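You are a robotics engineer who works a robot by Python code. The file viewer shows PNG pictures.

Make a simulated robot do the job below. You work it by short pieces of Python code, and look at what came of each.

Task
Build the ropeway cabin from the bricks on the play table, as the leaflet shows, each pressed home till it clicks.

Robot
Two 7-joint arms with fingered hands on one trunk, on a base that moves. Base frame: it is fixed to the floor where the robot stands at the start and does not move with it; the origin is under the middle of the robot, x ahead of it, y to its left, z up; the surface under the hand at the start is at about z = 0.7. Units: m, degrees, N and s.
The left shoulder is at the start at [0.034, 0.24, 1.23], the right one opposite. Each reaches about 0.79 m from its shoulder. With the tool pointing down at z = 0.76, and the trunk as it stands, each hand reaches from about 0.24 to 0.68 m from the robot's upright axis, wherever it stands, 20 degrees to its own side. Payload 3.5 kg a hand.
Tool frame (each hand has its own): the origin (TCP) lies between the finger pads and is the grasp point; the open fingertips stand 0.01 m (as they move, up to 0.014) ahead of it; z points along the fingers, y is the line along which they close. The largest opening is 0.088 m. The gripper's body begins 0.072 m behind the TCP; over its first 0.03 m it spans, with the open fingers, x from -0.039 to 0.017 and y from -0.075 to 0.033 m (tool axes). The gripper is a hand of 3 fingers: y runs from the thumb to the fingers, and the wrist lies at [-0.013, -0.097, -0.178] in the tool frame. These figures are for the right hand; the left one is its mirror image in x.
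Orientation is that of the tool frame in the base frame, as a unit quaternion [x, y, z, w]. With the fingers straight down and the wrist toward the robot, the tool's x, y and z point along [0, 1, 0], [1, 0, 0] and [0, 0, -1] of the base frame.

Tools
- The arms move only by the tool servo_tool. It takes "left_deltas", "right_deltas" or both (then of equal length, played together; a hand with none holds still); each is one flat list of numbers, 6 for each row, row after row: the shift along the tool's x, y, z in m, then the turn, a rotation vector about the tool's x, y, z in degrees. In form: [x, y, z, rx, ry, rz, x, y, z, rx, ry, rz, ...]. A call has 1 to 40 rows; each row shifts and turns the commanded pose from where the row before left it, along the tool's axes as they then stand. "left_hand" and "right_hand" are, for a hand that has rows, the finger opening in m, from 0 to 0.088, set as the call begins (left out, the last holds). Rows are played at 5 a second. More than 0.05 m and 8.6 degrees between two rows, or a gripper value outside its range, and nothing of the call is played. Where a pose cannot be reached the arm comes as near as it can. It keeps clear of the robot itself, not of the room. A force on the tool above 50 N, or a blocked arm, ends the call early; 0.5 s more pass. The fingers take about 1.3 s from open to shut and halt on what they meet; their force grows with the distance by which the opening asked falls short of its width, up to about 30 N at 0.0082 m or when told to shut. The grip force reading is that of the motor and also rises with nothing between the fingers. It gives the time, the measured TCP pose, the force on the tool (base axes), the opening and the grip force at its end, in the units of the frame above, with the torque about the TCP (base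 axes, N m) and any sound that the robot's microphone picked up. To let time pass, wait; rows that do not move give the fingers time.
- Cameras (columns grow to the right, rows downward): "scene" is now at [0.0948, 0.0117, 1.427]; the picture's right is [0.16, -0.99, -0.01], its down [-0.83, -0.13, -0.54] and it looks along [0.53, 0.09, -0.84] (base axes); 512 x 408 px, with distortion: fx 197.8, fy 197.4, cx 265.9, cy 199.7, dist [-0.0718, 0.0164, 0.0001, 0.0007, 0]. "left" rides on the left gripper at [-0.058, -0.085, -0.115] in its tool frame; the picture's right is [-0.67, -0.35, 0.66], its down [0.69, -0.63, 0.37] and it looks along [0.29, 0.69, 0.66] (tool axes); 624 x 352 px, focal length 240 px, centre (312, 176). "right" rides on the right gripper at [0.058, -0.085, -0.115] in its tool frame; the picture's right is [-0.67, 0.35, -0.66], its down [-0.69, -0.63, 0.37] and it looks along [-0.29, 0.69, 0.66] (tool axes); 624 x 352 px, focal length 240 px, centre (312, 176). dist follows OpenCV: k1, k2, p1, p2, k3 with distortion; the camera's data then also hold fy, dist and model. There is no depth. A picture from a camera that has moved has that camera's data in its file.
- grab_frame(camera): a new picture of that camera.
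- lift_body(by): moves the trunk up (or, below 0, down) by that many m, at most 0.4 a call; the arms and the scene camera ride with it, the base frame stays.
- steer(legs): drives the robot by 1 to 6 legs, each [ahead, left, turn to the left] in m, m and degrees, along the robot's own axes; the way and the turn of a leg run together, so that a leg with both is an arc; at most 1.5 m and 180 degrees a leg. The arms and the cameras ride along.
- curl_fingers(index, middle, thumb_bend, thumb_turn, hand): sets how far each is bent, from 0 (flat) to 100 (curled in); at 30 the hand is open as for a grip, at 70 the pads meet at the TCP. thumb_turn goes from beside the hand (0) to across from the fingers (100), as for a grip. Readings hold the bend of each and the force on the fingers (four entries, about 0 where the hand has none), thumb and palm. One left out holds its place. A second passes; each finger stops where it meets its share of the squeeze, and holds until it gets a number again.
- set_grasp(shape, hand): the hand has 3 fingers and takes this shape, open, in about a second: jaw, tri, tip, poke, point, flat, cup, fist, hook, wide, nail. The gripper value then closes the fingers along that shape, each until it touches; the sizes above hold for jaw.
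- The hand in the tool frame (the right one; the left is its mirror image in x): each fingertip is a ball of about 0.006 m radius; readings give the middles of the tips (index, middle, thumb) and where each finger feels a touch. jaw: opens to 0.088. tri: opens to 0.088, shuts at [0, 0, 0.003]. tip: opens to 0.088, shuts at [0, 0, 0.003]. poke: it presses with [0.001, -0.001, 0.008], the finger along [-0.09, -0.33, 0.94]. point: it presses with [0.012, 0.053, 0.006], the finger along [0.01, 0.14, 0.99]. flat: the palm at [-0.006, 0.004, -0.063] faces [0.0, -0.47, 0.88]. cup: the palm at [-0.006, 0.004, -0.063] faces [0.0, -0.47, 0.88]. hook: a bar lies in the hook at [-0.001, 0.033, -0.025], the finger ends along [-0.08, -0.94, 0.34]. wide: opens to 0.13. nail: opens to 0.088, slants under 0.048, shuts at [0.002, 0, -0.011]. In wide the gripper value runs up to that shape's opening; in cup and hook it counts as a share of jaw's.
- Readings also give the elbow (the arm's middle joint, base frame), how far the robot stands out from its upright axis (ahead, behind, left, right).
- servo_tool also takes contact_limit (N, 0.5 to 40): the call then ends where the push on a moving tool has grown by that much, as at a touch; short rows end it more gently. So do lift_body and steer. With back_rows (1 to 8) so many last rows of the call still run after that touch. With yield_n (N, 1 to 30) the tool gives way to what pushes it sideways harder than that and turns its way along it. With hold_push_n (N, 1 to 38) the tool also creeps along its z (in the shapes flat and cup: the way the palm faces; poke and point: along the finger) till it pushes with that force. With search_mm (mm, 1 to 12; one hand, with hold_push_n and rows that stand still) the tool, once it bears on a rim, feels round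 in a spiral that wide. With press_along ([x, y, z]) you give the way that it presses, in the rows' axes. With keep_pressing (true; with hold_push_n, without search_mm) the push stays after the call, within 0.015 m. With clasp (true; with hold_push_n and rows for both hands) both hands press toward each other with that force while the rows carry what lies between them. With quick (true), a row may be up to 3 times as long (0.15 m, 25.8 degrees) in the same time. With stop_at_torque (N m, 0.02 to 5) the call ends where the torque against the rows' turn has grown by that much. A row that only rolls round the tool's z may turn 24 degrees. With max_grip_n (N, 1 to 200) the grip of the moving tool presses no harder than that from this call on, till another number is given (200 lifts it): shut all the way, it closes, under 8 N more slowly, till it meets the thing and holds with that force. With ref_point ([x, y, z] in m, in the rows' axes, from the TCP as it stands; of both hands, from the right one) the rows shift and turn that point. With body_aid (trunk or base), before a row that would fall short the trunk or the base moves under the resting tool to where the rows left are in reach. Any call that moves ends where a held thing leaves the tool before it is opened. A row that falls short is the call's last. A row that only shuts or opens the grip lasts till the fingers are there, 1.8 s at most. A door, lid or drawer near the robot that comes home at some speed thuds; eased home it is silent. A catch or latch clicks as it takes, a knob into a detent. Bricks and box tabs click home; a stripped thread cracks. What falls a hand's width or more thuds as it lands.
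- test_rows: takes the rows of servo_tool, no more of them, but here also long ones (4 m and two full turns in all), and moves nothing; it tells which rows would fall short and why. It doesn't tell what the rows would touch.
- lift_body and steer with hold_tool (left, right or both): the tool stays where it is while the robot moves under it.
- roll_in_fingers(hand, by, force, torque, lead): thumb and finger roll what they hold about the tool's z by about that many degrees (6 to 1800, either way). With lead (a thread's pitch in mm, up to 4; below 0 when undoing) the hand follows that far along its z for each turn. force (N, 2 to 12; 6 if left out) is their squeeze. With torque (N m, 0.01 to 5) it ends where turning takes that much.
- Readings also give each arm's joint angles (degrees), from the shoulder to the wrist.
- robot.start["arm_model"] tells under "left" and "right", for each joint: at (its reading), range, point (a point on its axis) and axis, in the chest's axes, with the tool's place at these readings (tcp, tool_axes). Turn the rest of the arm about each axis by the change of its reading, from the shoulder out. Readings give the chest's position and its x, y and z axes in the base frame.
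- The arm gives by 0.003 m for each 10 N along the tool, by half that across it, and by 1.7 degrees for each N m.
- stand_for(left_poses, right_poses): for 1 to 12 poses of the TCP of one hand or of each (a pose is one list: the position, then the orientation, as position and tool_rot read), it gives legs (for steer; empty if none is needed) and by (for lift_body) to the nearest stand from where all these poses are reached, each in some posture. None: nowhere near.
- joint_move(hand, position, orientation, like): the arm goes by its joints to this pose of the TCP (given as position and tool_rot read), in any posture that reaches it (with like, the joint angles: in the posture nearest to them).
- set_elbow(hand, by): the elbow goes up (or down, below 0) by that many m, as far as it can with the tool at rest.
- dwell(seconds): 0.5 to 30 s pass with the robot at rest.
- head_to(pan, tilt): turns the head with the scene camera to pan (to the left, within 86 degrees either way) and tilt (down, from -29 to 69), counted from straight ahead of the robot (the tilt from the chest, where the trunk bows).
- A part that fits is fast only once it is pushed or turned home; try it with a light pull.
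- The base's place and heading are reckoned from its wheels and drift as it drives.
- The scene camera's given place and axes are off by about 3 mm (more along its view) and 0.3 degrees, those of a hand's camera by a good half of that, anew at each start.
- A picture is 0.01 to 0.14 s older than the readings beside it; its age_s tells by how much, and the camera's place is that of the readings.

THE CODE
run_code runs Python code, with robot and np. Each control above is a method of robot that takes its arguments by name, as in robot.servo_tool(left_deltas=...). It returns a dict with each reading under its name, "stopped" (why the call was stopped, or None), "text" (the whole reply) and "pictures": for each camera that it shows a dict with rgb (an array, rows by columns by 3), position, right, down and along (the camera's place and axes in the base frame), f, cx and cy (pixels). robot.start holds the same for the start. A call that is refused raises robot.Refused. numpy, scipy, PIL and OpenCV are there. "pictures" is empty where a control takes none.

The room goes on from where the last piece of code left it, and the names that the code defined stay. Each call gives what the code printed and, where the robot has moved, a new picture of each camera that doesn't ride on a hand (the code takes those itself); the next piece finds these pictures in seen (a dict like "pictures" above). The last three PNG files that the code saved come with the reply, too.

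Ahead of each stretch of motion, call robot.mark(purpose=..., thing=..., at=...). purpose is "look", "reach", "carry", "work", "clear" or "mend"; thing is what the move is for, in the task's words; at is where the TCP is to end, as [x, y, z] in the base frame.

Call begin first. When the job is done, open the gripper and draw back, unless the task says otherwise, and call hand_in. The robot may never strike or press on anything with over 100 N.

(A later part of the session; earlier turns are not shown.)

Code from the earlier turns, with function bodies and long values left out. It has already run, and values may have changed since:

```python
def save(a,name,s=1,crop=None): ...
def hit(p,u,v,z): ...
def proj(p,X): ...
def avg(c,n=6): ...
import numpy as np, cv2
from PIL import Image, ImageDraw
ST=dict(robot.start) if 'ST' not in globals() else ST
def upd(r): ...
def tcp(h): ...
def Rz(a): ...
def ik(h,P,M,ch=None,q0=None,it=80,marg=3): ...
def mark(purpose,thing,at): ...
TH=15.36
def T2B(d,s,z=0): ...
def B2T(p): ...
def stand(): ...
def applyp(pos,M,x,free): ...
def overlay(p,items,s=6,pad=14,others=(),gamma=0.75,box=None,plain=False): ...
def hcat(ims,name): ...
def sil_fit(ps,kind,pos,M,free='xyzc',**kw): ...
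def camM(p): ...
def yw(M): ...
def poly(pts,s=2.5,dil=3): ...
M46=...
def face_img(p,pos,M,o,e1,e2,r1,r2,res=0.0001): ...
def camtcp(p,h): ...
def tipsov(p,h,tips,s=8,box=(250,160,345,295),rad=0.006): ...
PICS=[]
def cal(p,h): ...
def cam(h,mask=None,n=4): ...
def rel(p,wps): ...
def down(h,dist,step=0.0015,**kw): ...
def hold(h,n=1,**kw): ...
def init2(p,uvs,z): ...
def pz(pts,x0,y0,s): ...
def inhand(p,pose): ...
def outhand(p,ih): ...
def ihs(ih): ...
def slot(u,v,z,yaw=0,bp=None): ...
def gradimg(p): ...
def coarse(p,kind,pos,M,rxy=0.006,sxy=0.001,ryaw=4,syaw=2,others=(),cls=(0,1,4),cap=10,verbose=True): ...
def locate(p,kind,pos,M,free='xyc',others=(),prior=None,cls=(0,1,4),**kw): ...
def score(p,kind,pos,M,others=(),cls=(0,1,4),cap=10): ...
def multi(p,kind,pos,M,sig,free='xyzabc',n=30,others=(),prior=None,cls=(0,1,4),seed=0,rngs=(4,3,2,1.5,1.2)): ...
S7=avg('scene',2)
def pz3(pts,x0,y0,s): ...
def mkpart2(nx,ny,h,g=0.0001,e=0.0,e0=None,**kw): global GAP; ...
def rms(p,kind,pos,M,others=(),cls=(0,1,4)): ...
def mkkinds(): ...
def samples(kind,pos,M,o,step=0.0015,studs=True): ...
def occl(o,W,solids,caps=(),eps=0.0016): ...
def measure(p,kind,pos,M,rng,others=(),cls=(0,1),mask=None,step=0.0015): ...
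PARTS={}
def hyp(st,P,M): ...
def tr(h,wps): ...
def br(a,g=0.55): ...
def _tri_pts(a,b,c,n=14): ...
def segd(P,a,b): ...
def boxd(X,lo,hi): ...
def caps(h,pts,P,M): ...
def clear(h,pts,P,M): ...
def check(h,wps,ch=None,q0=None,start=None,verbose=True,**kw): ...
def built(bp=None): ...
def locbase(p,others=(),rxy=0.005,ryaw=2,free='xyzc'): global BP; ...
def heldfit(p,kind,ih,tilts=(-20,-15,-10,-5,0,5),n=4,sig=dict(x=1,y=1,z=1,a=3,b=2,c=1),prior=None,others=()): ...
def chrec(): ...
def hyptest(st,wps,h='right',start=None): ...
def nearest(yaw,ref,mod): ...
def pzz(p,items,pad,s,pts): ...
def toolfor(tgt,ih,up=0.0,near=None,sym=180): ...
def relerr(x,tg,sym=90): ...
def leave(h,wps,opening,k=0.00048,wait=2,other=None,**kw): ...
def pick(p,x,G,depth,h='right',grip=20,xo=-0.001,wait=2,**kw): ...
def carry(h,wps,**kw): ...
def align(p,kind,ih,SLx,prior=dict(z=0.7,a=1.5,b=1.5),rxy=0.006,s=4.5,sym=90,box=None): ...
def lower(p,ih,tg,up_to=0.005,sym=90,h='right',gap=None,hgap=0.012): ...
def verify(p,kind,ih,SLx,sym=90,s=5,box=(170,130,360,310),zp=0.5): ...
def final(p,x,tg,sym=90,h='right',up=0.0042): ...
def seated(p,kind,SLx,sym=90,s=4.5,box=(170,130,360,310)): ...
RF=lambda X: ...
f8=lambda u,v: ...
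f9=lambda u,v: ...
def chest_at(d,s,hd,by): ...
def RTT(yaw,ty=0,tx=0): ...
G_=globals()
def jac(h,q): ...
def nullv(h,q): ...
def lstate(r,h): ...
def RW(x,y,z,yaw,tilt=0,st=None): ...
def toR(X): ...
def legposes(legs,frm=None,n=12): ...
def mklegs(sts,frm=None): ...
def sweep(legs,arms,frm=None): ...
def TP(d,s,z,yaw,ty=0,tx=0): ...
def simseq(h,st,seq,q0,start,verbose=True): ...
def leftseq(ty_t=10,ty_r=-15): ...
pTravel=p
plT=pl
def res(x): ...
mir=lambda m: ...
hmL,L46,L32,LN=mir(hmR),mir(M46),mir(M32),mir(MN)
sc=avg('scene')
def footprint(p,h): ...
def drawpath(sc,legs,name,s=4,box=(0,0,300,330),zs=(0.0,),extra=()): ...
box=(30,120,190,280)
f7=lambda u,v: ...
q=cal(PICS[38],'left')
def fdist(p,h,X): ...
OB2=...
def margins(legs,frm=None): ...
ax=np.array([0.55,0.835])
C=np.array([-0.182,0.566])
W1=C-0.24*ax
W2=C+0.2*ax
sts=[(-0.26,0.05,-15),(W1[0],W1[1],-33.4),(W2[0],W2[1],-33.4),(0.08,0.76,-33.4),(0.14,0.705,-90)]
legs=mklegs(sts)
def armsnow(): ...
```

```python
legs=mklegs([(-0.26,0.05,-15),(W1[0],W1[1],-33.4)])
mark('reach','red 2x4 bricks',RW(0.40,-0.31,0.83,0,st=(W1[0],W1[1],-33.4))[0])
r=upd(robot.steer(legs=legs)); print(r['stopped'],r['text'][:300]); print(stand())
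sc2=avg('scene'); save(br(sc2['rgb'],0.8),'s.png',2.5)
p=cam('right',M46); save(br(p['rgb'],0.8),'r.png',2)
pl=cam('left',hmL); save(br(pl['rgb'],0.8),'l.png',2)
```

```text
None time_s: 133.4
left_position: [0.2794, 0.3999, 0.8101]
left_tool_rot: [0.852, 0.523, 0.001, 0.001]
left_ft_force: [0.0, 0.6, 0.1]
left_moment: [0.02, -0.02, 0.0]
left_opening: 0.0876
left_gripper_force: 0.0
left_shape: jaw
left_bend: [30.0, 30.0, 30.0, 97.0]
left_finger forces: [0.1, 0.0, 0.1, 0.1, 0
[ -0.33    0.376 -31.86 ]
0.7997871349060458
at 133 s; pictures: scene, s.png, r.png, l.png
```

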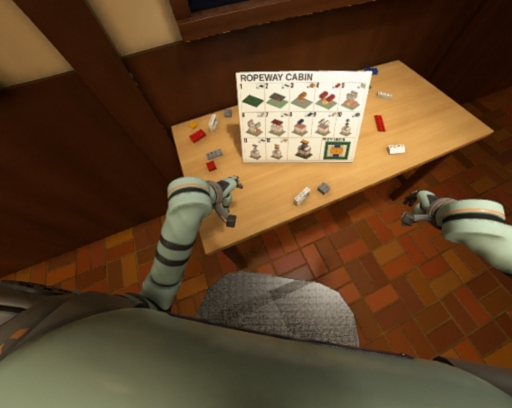

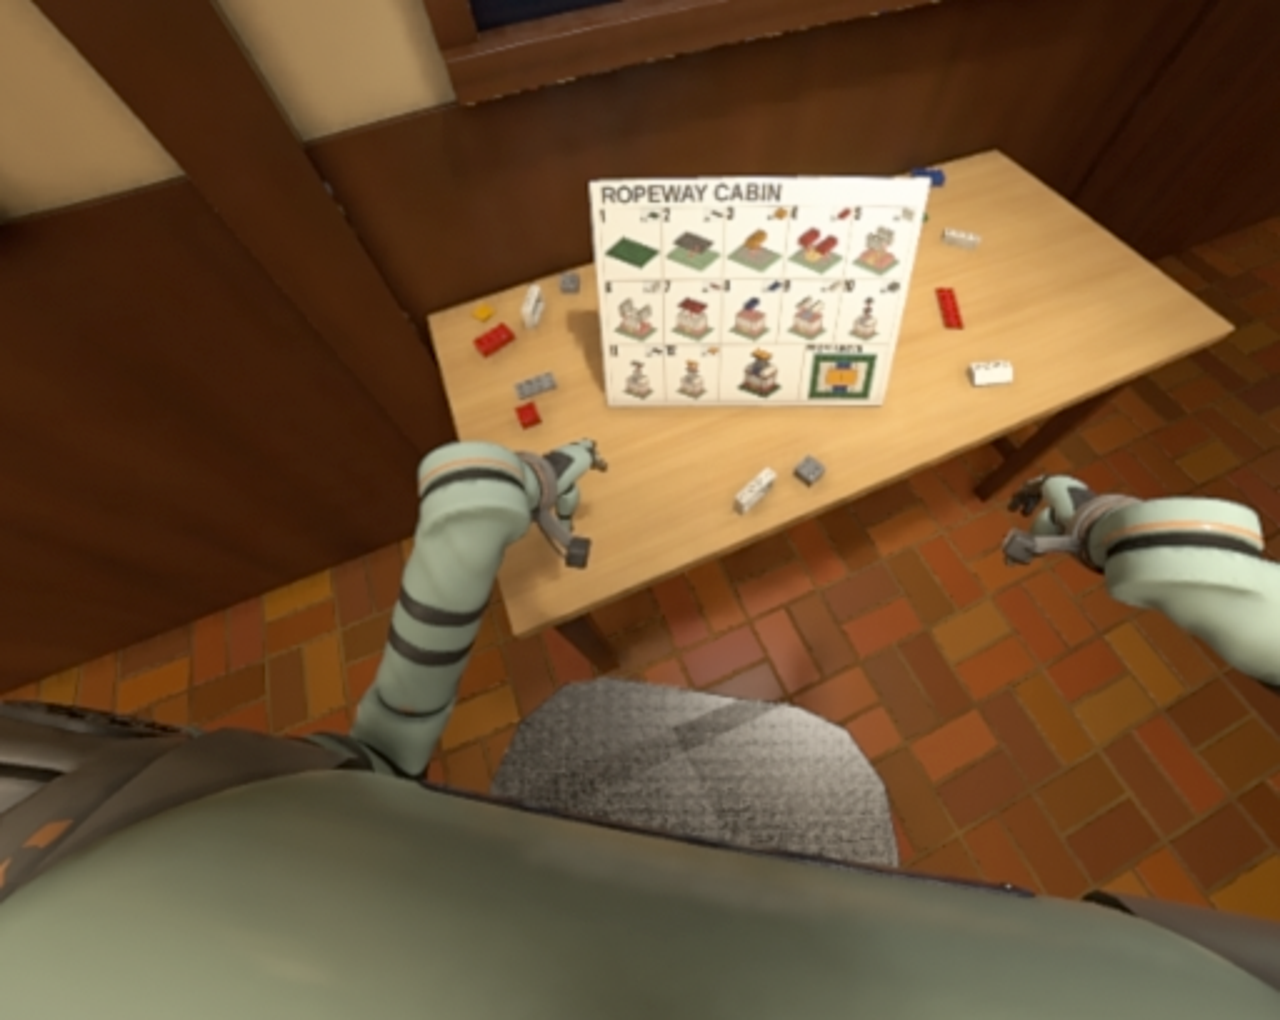

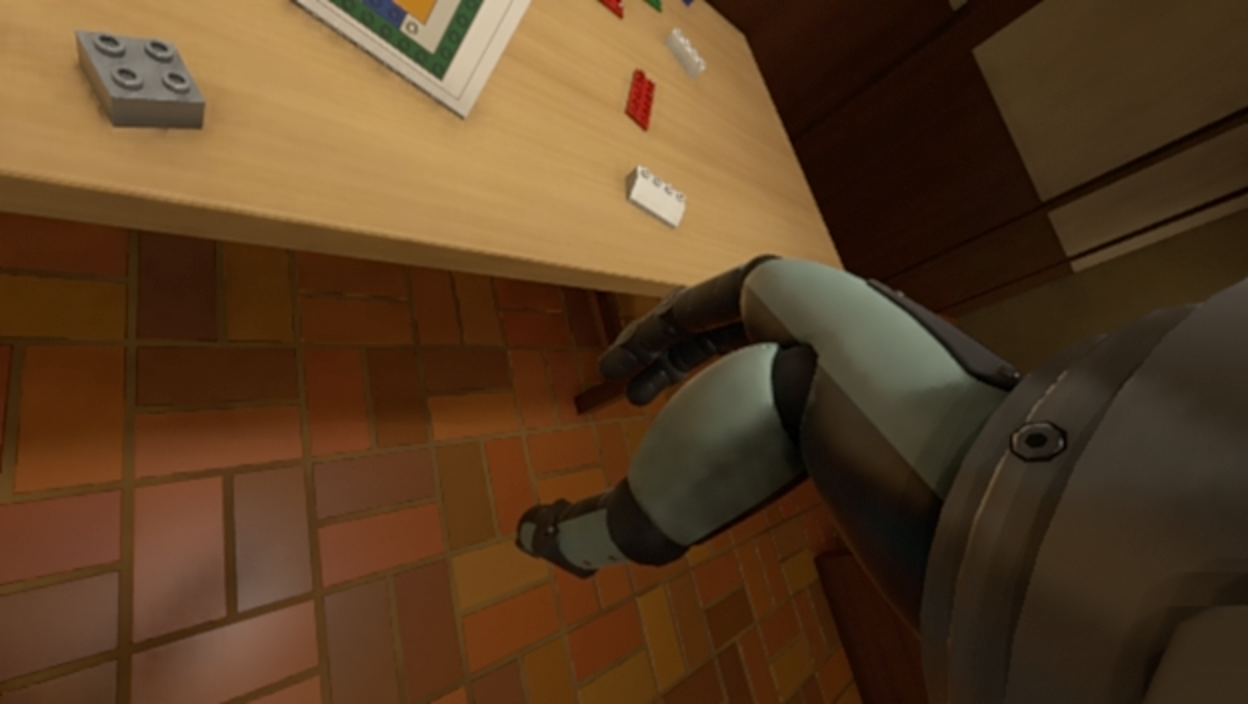

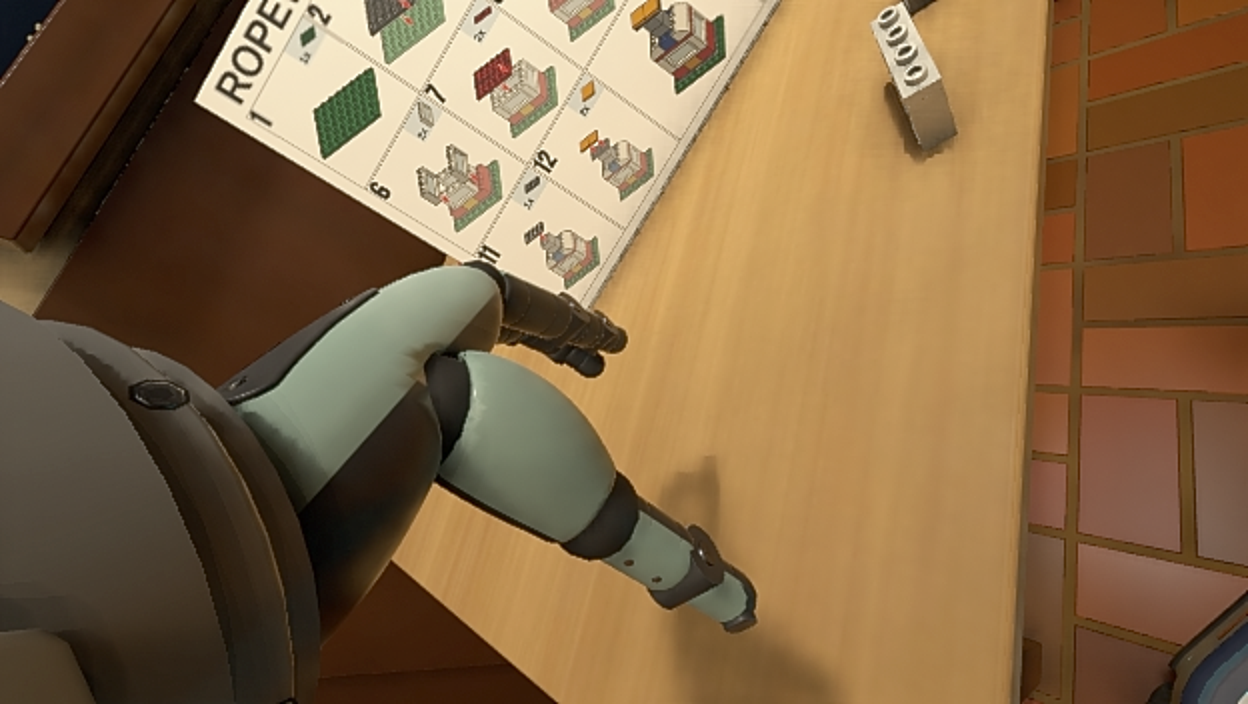

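```python
g=lambda u,v:(u/2.5-0.5,v/2.5-0.5)
for nm,uv in dict(FL=(515,635),RL=(428,316),RR=(997,150),FR=(1236,327),BL=(609,405),BR=(882,404)).items(): print(nm,B2T(hit(sc2,*g(*uv),0.70)).round(3))
print('leg',B2T(hit(sc2,*g(620,666),0)).round(3),B2T(hit(sc2,*g(602,674),0)).round(3))
print('wall floor',[B2T(hit(sc2,*g(*uv),0)).round(3) for uv in [(0,693),(200,620),(410,540)]])
x=locate(p,'b22',*PARTS['gF'][1:],rxy=0.02,ryaw=6); print(B2T(x[0]))
print('edge',[B2T(hit(pl,u/2-0.5,v/2-0.5,0.7)).round(3) for u,v in [(1047,10),(1013,690),(392,562),(555,702)]])
save(br(sc2['rgb'],0.45),'a.png',5,crop=(40,0,280,200))
```

```text
FL [-0.006  0.448  0.7  ]
RL [0.606 0.446 0.7  ]
RR [ 0.609 -0.845  0.7  ]
FR [-0.004 -0.854  0.7  ]
BL [0.278 0.217 0.7  ]
BR [ 0.107 -0.169  0.7  ]
leg [0.03  0.376 0.   ] [0.03  0.426 0.   ]
wall floor [array([0.622, 2.   , 0.   ]), array([0.612, 1.458, 0.   ]), array([0.608, 0.824, 0.   ])]
coarse b22 score 0.68 shift [-3.  7.] yaw 0.0
b22 pos [0.3323 0.0972 0.7   ] yaw 35.74 up [0. 0.] moved [-0.4 -0.4  0. ] n 184 med 0.13 in 0.98
[0.05120076 0.00566781 0.7       ]
edge [array([-0.004,  0.059,  0.7  ]), array([-0.003,  0.354,  0.7  ]), array([0.449, 0.448, 0.7  ]), array([0.196, 0.449, 0.7  ])]
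at 133 s; pictures: a.png
```

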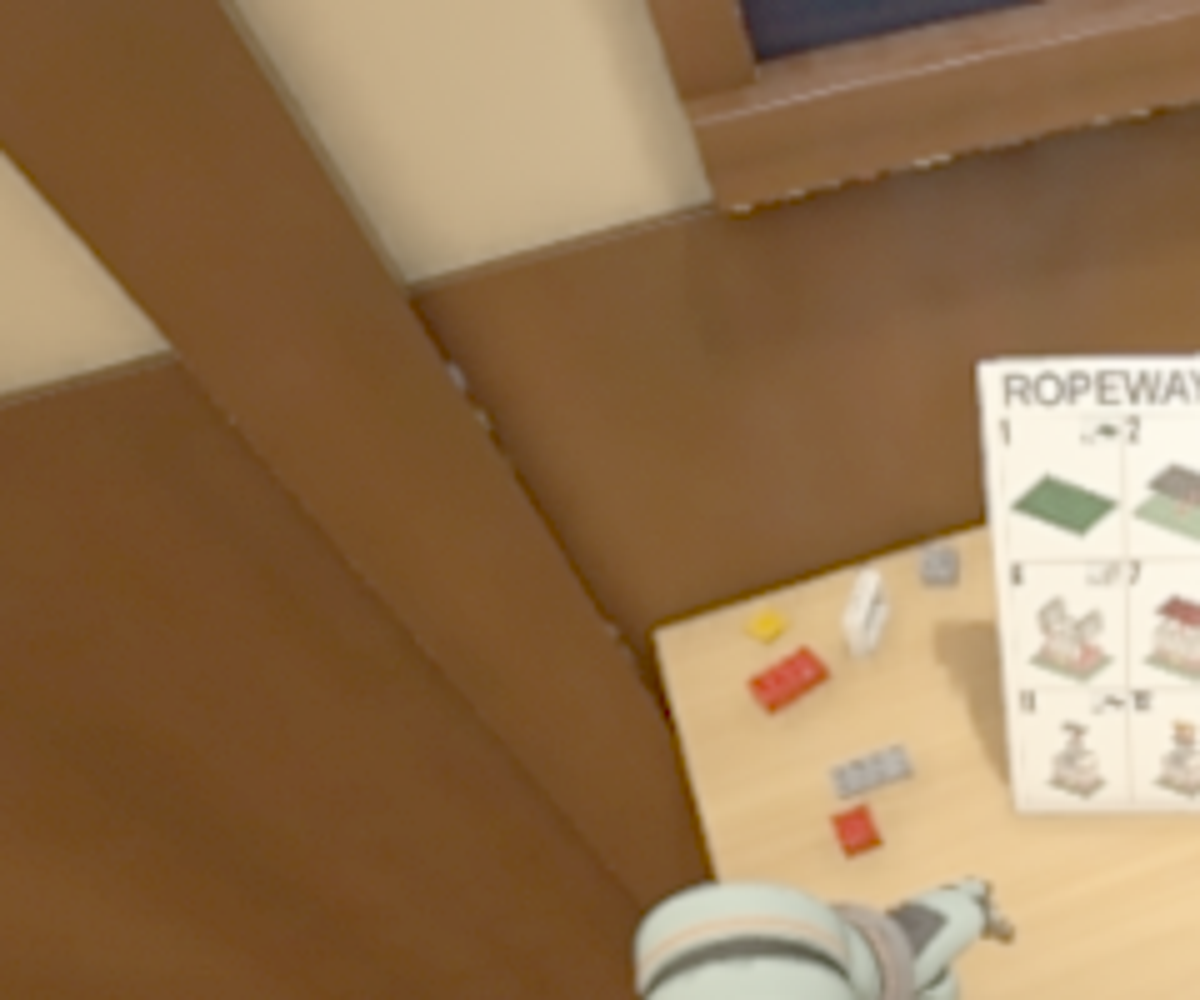

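```python
DR=np.array([-0.003,0.009])
OB2={k:tuple(np.array(v)+DR) for k,v in dict(seat=(-0.40,0.71),cleg=(-0.429,0.741),tleg=(0.043,0.418),tleg2=(0.043,0.372),tleg3=(0.088,0.418),str1=(0.2,0.418),str2=(0.35,0.418)).items()}
C=np.array([-0.182,0.566])+DR; nrm=np.array([0.835,-0.55]); W2=C+0.19*ax+0.006*nrm
A=(0.09,0.765,-36)
legs=mklegs([(W2[0],W2[1],-33.4),A]); print(np.round(legs,3).tolist()); margins(legs); sweep(legs,armsnow())
wps=[TP(0.47,0.37,0.80,-65),TP(0.498,0.352,0.77,-70),TP(0.498,0.352,0.717,-70)]
print(hyptest(A,wps))
s0=RW(0.40,-0.31,0.83,-15,0,st=A)
_=simseq('right',A+(-0.10,),[('rA',wps)],np.array(ST['right_joint angles']),s0)
```

```text
[[0.023, 0.435, -1.54], [0.116, 0.123, -2.6]]
seat (0.02, [-0.28, 0.45, -32.17])
cleg (0.061, [-0.27, 0.46, -32.22])
tleg (0.035, [-0.1, 0.7, -33.25])
tleg2 (0.062, [-0.13, 0.66, -33.09])
tleg3 (0.047, [0.0, 0.75, -34.61])
str1 (0.071, [0.09, 0.76, -36.0])
str2 (0.177, [0.09, 0.76, -36.0])
('left', 'leaf') (0.228, 'palm', (-0.31, 0.41, -31.99))
('left', 'table') (0.16, 'fore', (-0.31, 0.41, -31.99))
('left', 'sill') (0.383, 'palm', (0.09, 0.76, -36.0))
('left', 'wall') (0.094, 'palm', (0.09, 0.76, -36.0))
('right', 'leaf') (0.115, 'palm', (0.09, 0.76, -36.0))
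('right', 'table') (0.195, 'wr', (-0.12, 0.67, -33.14))
('right', 'sill') (0.32, 'palm', (0.09, 0.76, -36.0))
('right', 'wall') (0.362, 'palm', (0.09, 0.76, -36.0))
every row is in reach
rA     e 0.000 {'leaf': (0.09, 'palm'), 'sill': (0.148, 'wr'), 'wall': (0.07, 'cam')} [  54.   18.  -53.   74.   42. -106.  123.] el [0.18 0.37 0.93] reach 0.50
at 133 s; pictures: scene
```

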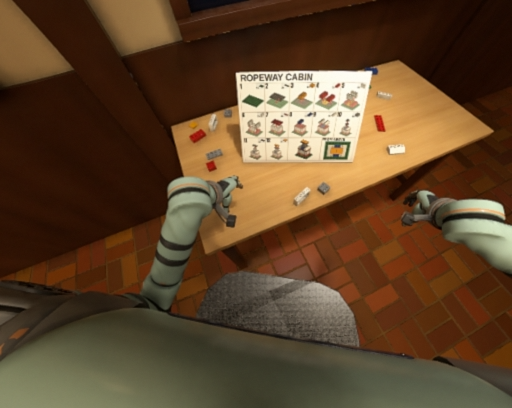

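```python
mark('reach','red 2x4 brick',RW(0.40,-0.31,0.83,0,st=A)[0])
r=upd(robot.steer(legs=legs)); print(r['stopped'],r['time_s'],r.get('heard')); print(stand())
sc3=avg('scene'); save(br(sc3['rgb'],0.7),'s.png',2.5)
p=cam('right',M46); save(br(p['rgb'],0.7),'r.png',2)
pl=cam('left',hmL); save(br(pl['rgb'],0.7),'l.png',2)
```

```text
None 137.8 None
[  0.096   0.766 -36.56 ]
0.7937745736315359
at 138 s; pictures: scene, s.png, r.png, l.png
```

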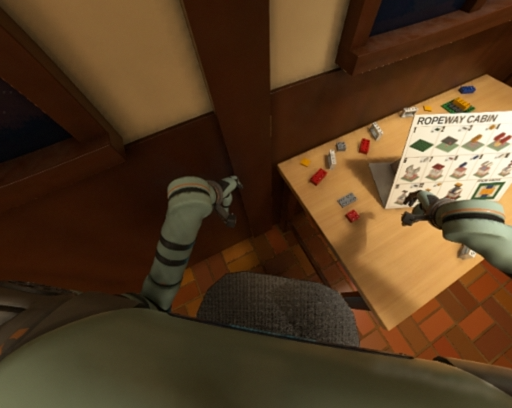

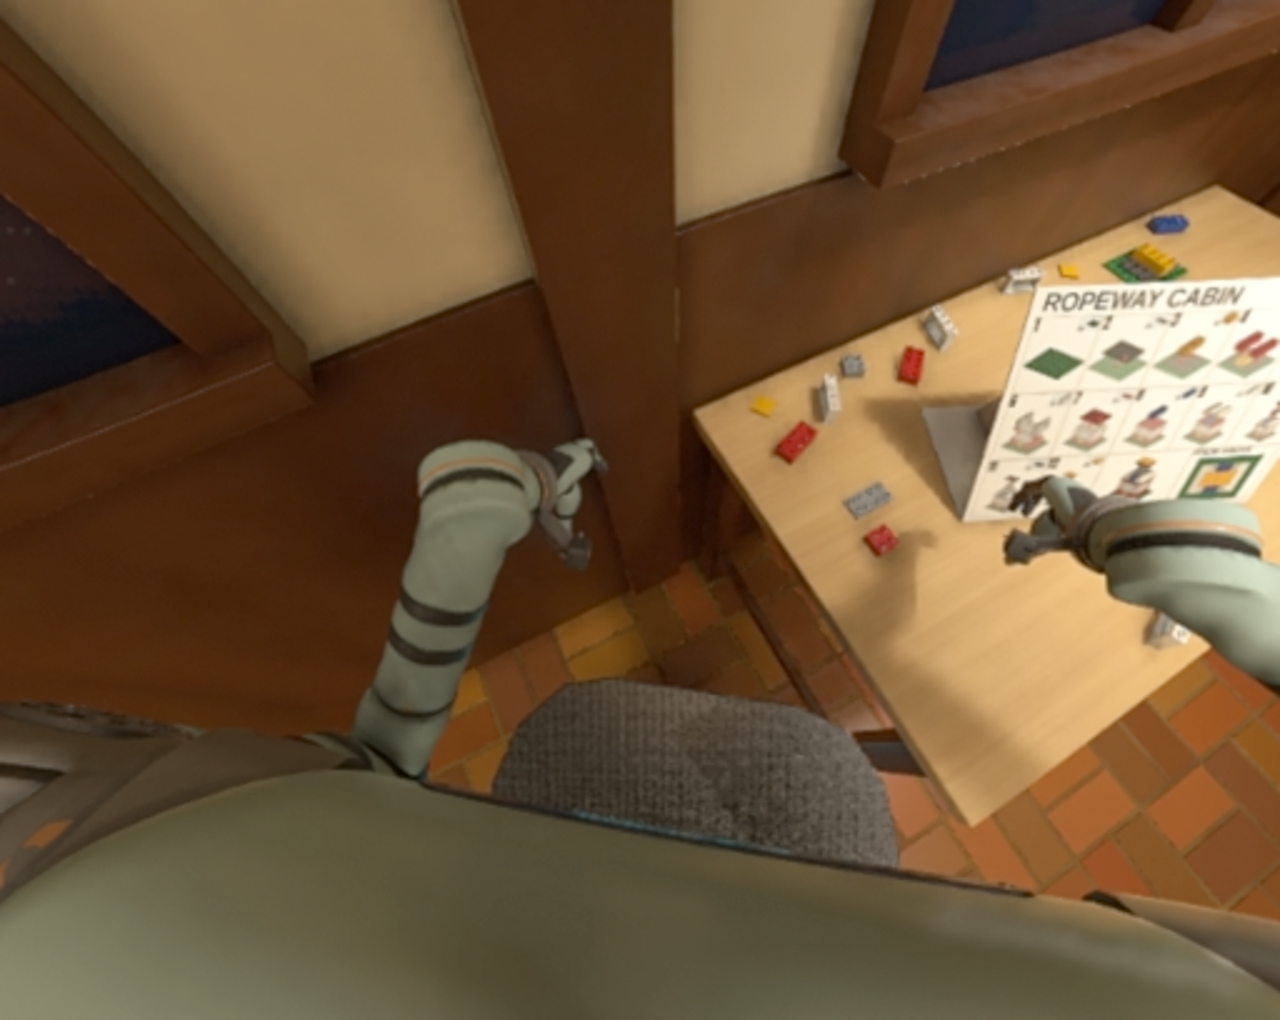

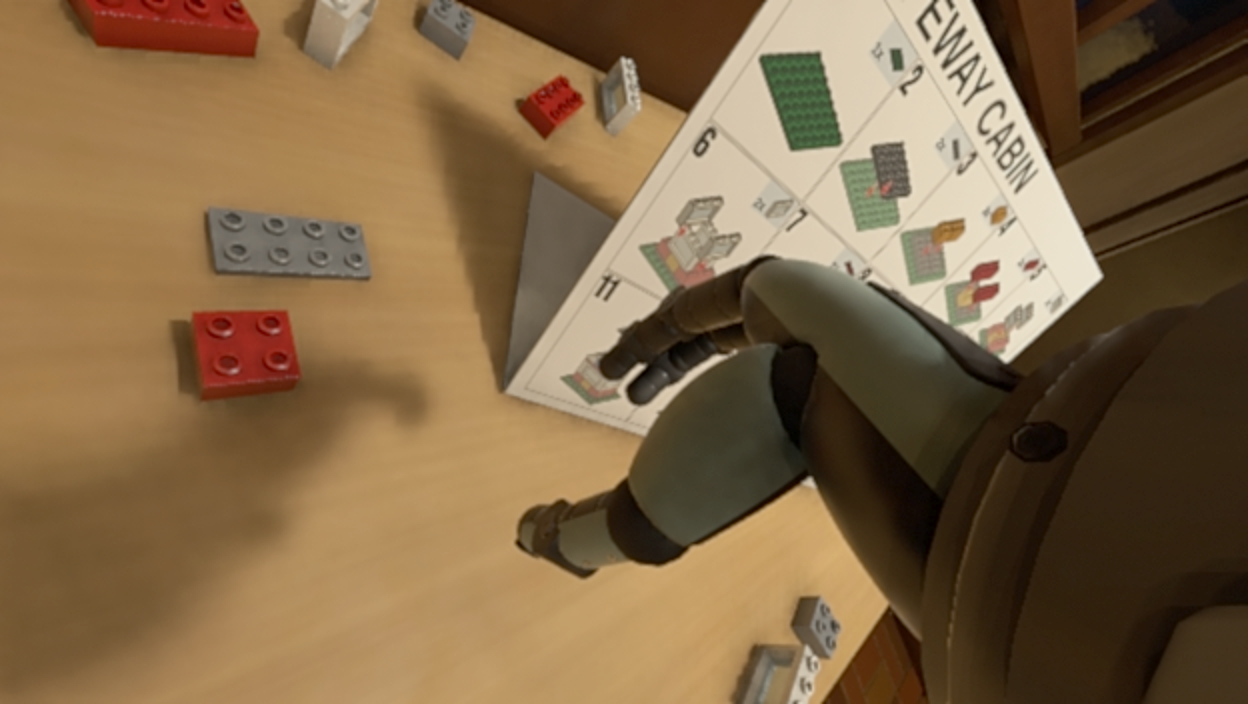

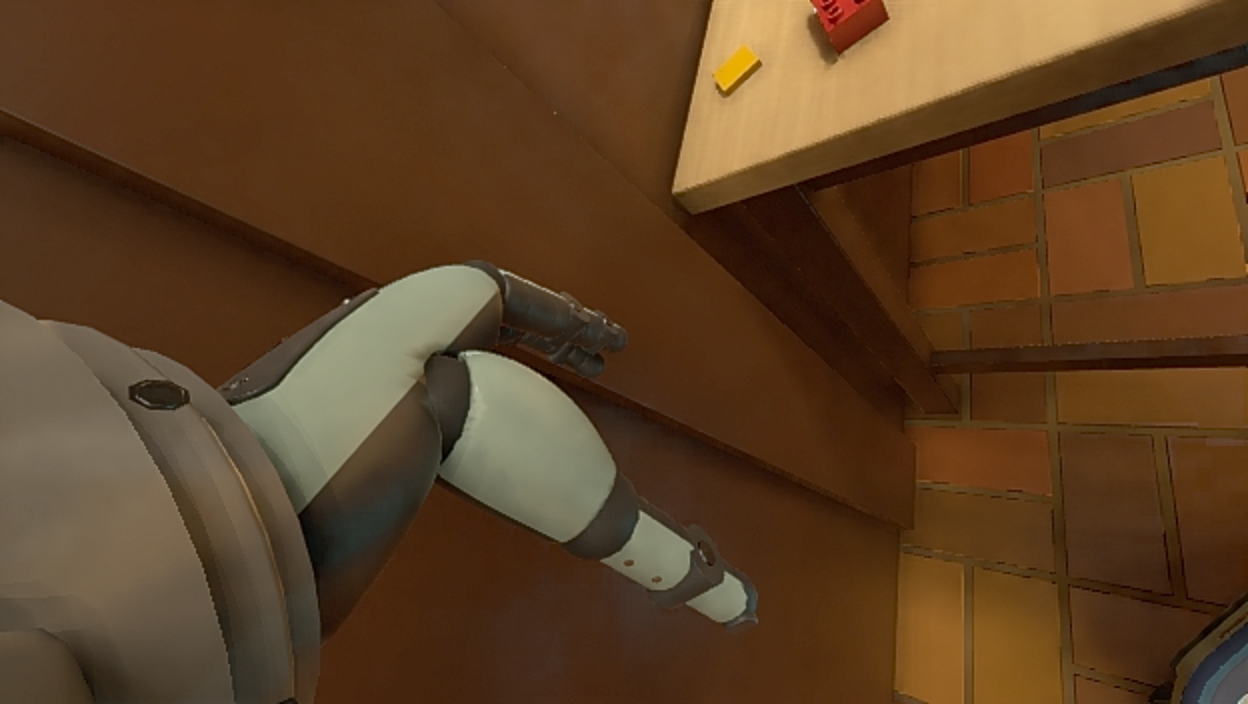

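```python
pA,plA=p,pl
h2=lambda q,u,v,z:B2T(hit(q,u/2-0.5,v/2-0.5,z)).round(4)
print('wall floor',[h2(pl,*uv,0) for uv in [(895,690),(898,540),(905,420),(910,200)]])
print('post floor',[h2(pl,*uv,0) for uv in [(913,528),(915,445)]])
print('table',[h2(pl,*uv,0.7) for uv in [(673,193),(711,5),(1190,2)]],[h2(p,*uv,0.7) for uv in [(470,8),(686,112)]])
print('leaf',h2(p,505,393,0.7),h2(p,535,171,0.7))
LOC={}
for nm in ['rA','rB','L1','L2','gL']:
    k,pos,M=PARTS[nm]; pos=pos+T2B(*DR)-T2B(0,0)
    x=locate(p,k,pos,M,rxy=0.014,ryaw=12,syaw=3); LOC[nm]=(k,*x); print(nm,B2T(x[0]).round(4),round(yw(x[1])-TH,1))
k,pos,M=PARTS['tL']; x=locate(pl,k,pos,M,rxy=0.016,ryaw=12,syaw=3); LOC['tL']=(k,*x); print(B2T(x[0]).round(4),round(yw(x[1])-TH,1))
hcat([overlay(p,[LOC[n] for n in ['rA','rB','L1','L2','gL']],5,box=(30,0,340,80))],'a.png')
save(overlay(pl,[LOC['tL'],LOC['rA']],8,box=(340,0,460,60)),'b.png')
q=[x for x in PICS if x['h']=='left' and abs(x['st']['time_s']-133.4)<0.2][0]
save(q['rgb'],'c.png',10,crop=(235,30,340,150))
```

```text
wall floor [array([0.6313, 0.8589, 0.    ]), array([0.6333, 0.6443, 0.    ]), array([0.628 , 0.4414, 0.    ]), array([ 0.63  , -0.0253,  0.    ])]
post floor [array([0.6121, 0.6216, 0.    ]), array([0.6117, 0.485 , 0.    ])]
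table [array([0.6188, 0.4529, 0.7   ]), array([0.6208, 0.2439, 0.7   ]), array([0.3549, 0.4533, 0.7   ])] [array([0.6229, 0.1563, 0.7   ]), array([ 0.6255, -0.152 ,  0.7   ])]
leaf [0.2837 0.2219 0.7   ] [0.4619 0.1418 0.7   ]
coarse b24 score 0.35 shift [-0.  2.] yaw 0.0
b24 pos [0.6689 0.5513 0.7   ] yaw -54.97 up [0. 0.] moved [0.5 0.6 0. ] n 131 med 0.15 in 0.99
rA [0.496  0.3544 0.7   ] -70.3
coarse b24 score 0.53 shift [-0.  3.] yaw 0.0
b24 pos [0.767  0.3207 0.7   ] yaw -33.79 up [0. 0.] moved [ 1.4 -1.7  0. ] n 290 med 0.26 in 0.97
rB [0.5296 0.1061 0.7   ] -49.2
coarse win score 0.34 shift [-2.  2.] yaw 0.0
win pos [0.7249 0.4812 0.7   ] yaw -14.00 up [0. 0.] moved [1.6 0.8 0. ] n 114 med 0.14 in 0.97
L1 [0.5314 0.272  0.7   ] -29.4
coarse win score 0.51 shift [ 6. -9.] yaw -9.0
win pos [0.8228 0.2471 0.7   ] yaw -0.23 up [0. 0.] moved [-1.6  2.9  0. ] n 236 med 0.08 in 0.96
L2 [0.5638 0.0204 0.7   ] -15.6
coarse b22 score 0.48 shift [1. 2.] yaw 3.0
b22 pos [0.7863 0.4152 0.7   ] yaw -10.40 up [0. 0.] moved [ 0.2 -0.   0. ] n 137 med 0.09 in 0.99
gL [0.5732 0.1921 0.7   ] -25.8
coarse tile score 0.64 shift [-5.  4.] yaw -3.0
tile pos [0.7457 0.5732 0.7   ] yaw 46.21 up [0. 0.] moved [-0.5  2.9  0. ] n 120 med 0.15 in 0.92
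[0.5759 0.3552 0.7   ] 30.8
at 138 s; pictures: a.png, b.png, c.png
```

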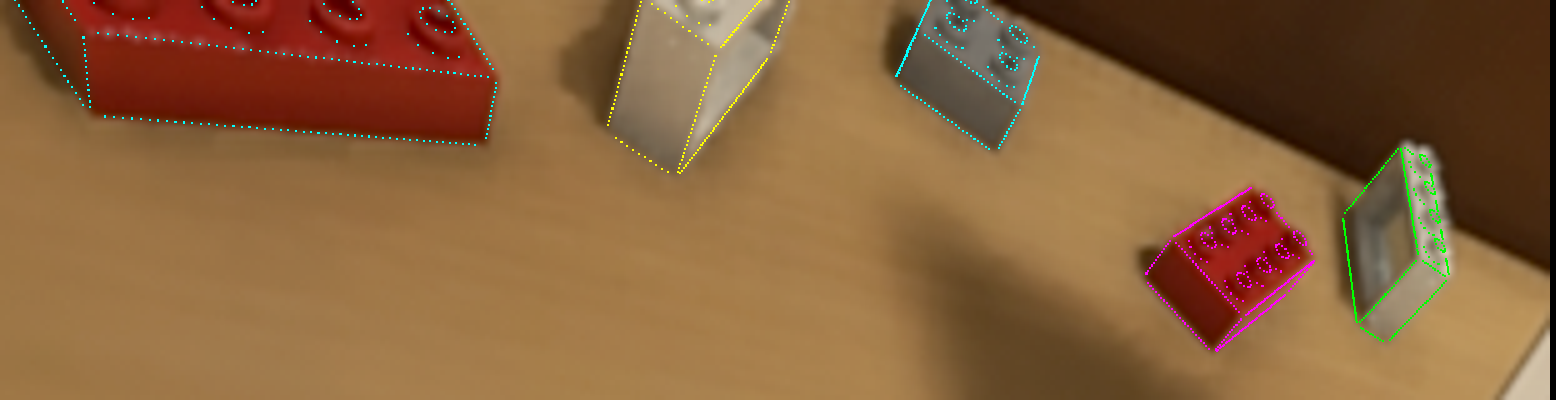

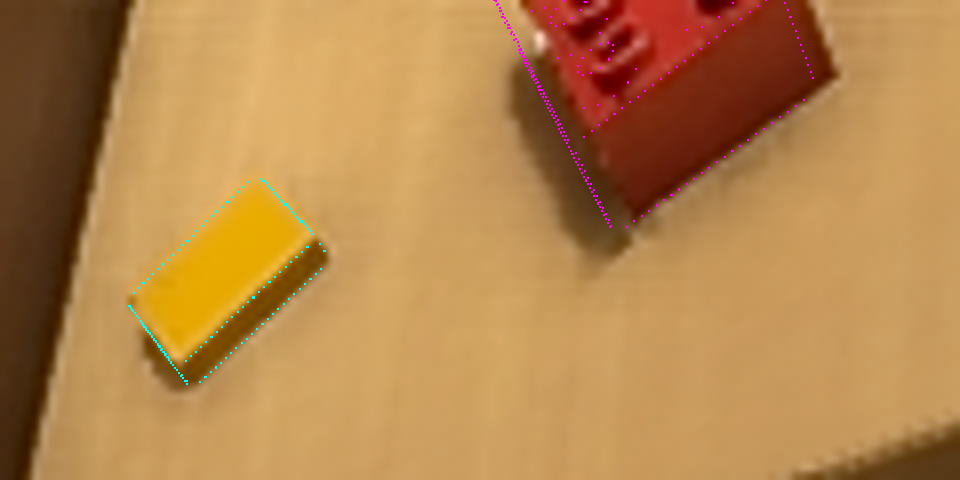

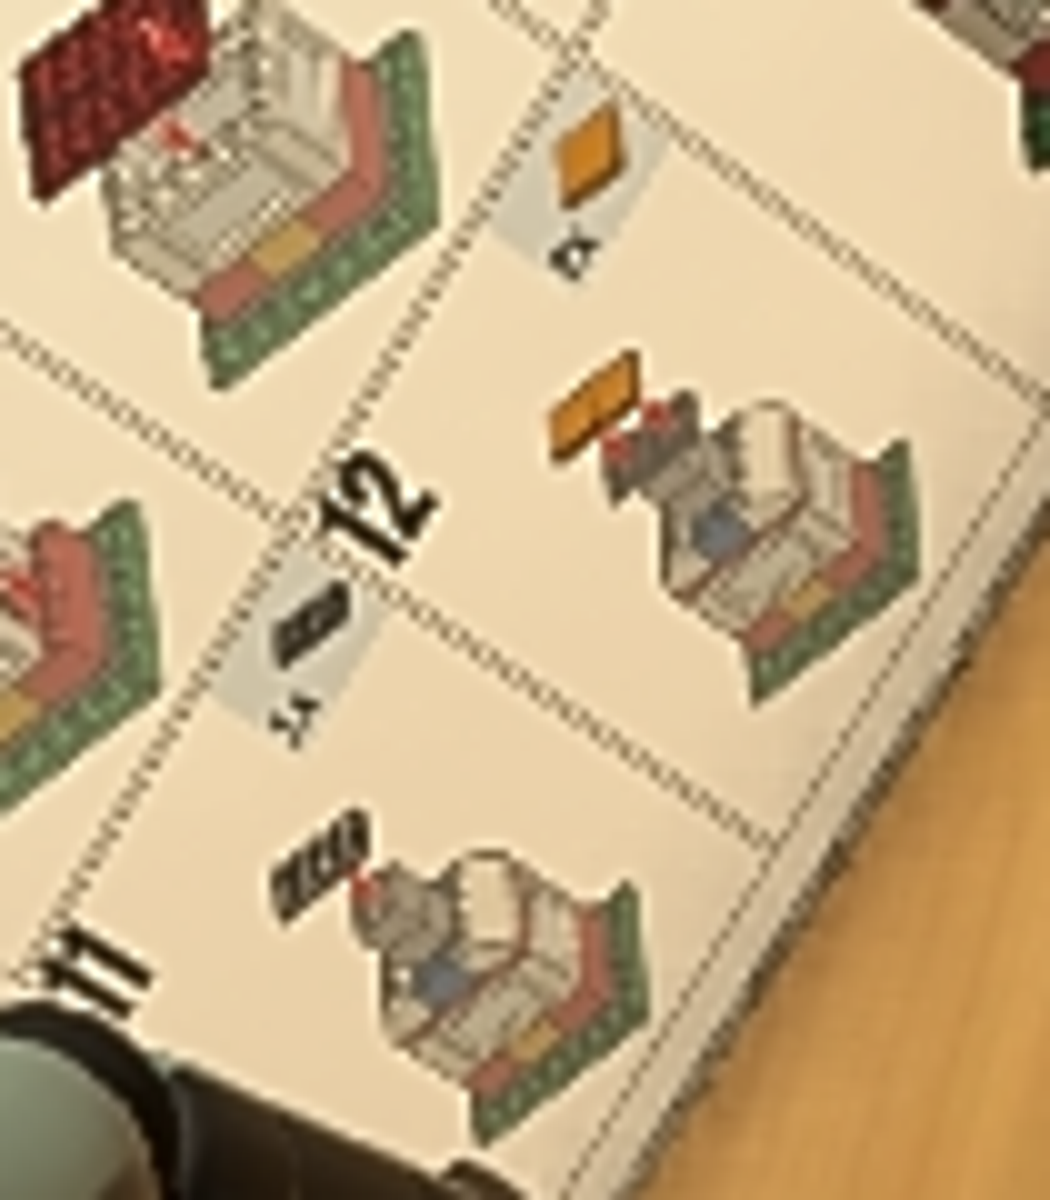

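```python
def px(q,u,v,r=2): return q['rgb'][int(v/2)-r:int(v/2)+r+1,int(u/2)-r:int(u/2)+r+1].reshape(-1,3).mean(0).round()
print('spare',px(pA,295,243,1),px(pA,255,238,1),'table',px(pA,300,170),'gL',px(pA,447,14,1),'gF',px(pA,820,620,1),'table',px(pA,850,590))
print('at build: dark',px(PICS[37],520,545,1),px(PICS[37],488,525,1),'black',px(PICS[37],650,228,1),'table',px(PICS[37],400,400))
def leafrect(q,res=0.00035):
    BL,BR,TLc=T2B(0.284,0.226,0.70),T2B(0.108,-0.154,0.70),T2B(0.418,0.163,0.966)
    e1=(BR-BL)/np.linalg.norm(BR-BL); e2=(TLc-BL)/np.linalg.norm(TLc-BL)
    a,b=np.meshgrid(np.arange(-0.01,0.43,res),np.arange(0.315,-0.01,-res)); W=BL+a.reshape(-1,1)*e1+b.reshape(-1,1)*e2
    uv=proj(q,W).reshape(*a.shape,2).astype(np.float32); return cv2.remap(q['rgb'],uv[...,0],uv[...,1],cv2.INTER_CUBIC)
q=[x for x in PICS if x['h']=='left' and abs(x['st']['time_s']-133.4)<0.2][0]
save(leafrect(q),'a.png'); save(leafrect(pA),'b.png'); save(leafrect(cal(plT,'left')),'c.png')
```

```text
spare [90. 84. 76.] [89. 83. 74.] table [146. 103.  52.] gL [85. 80. 72.] gF [92. 87. 77.] table [186. 137.  74.]
at build: dark [38. 38. 32.] [51. 50. 44.] black [19. 17. 13.] table [164. 120.  66.]
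at 138 s; pictures: a.png, b.png, c.png
```

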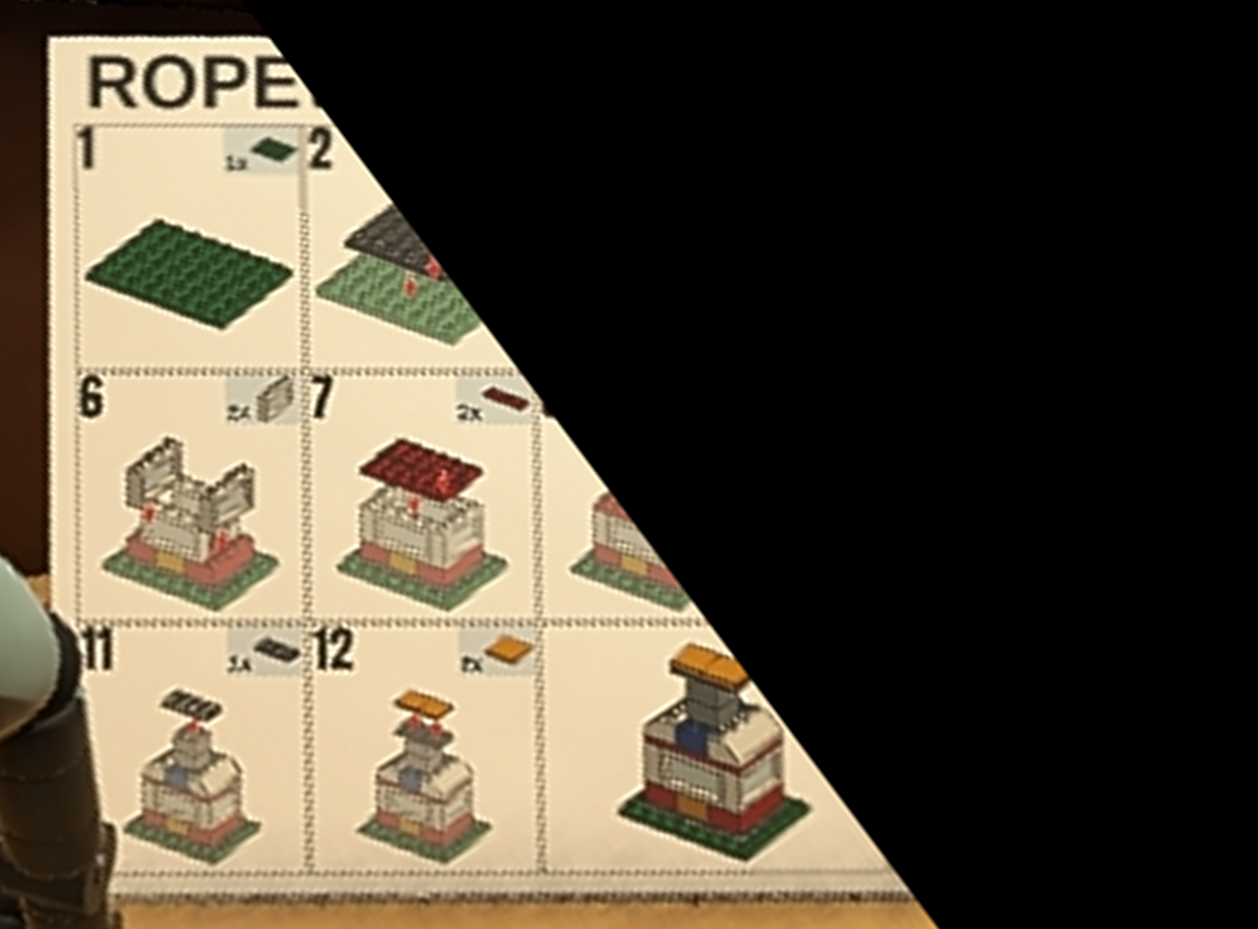

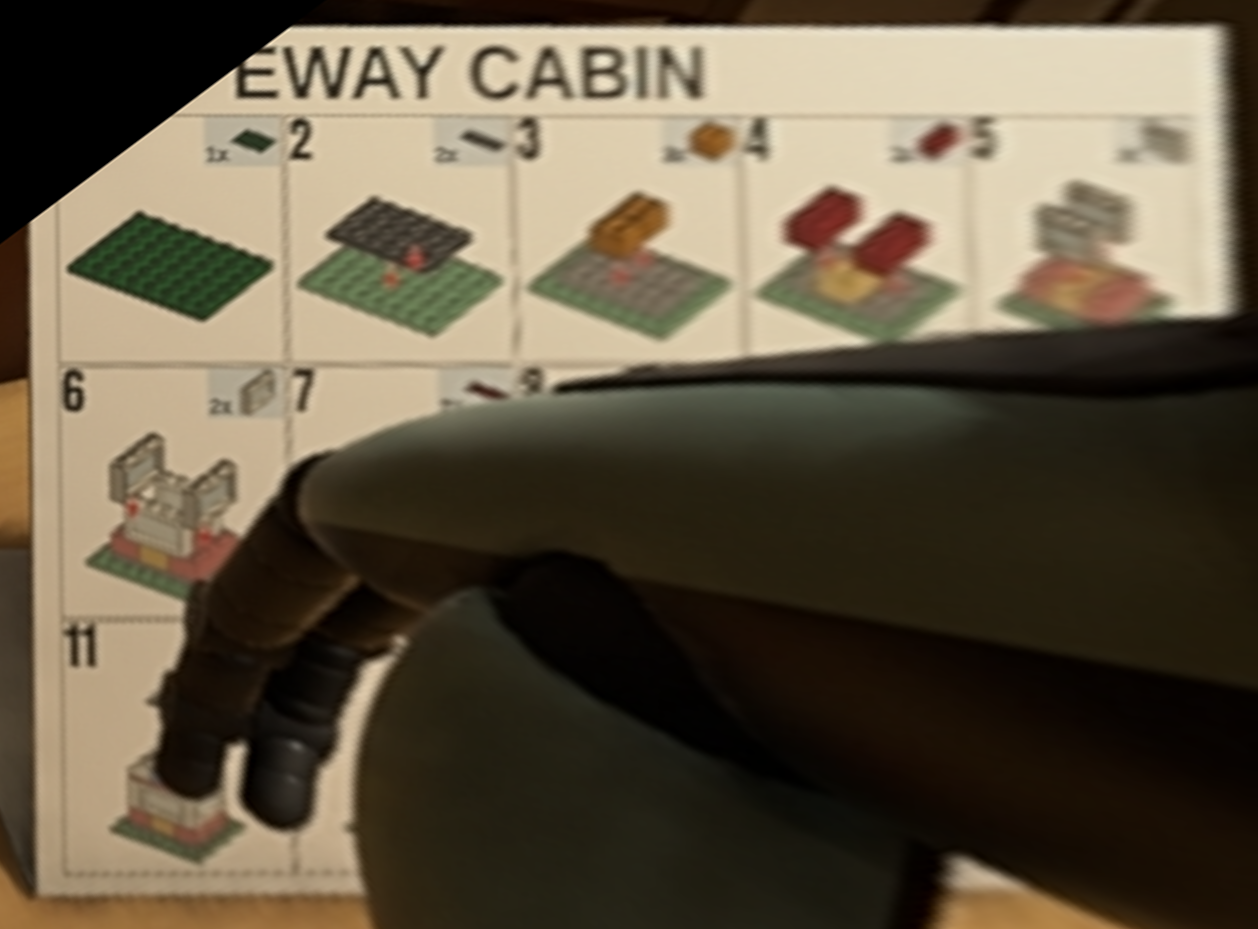

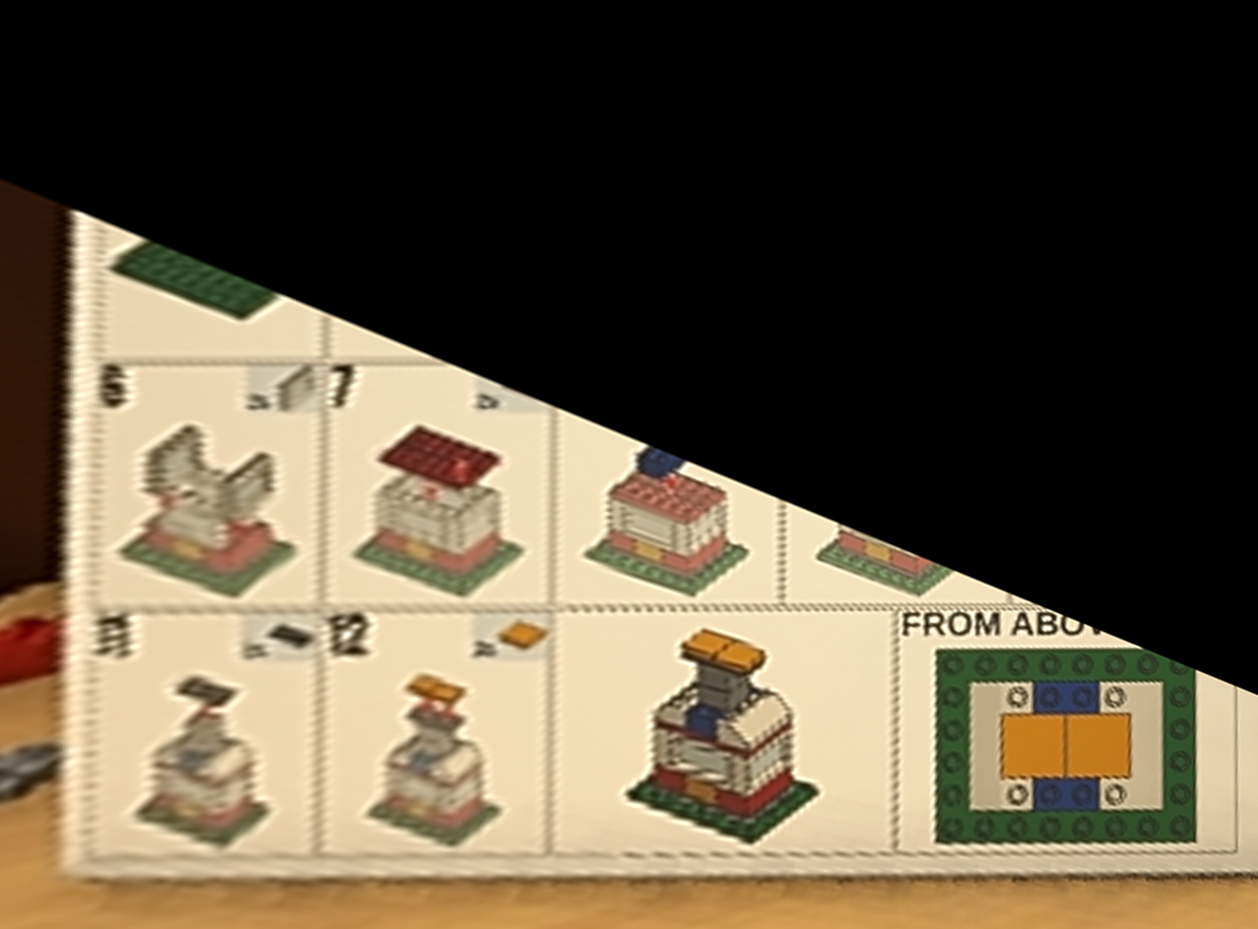

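```python
ims=[]
for q,box in [(pA,(355,305,425,352)),(PICS[37],(378,35,428,90)),(cal(PICS[38],'left'),(495,75,560,135)),(pTravel,(285,35,335,95))]:
    ims.append(np.array(Image.fromarray(br(q['rgb'],0.9)).crop(box).resize(((box[2]-box[0])*8,(box[3]-box[1])*8),Image.LANCZOS)))
hcat(ims,'a.png')
# any earlier close view of a window?
for i,q in enumerate(PICS):
    for nm in('W3','WF'):
        X=PARTS[nm][1]+[0,0,0.02]; uv=proj(q,X[None])[0]; dist=np.linalg.norm(X-q['position'])
        if 10<uv[0]<614 and 10<uv[1]<342 and (X-q['position'])@q['along']>0 and dist<0.3: print(i,nm,uv.round(),round(dist,3),((q['position']-X)@PARTS[nm][2]).round(2))
```

```text
19 W3 [377. 206.] 0.224 [0.04 0.19 0.11]
20 W3 [396. 197.] 0.216 [0.04 0.19 0.09]
26 WF [240.  23.] 0.297 [-0.19  0.17  0.15]
at 138 s; pictures: a.png
```

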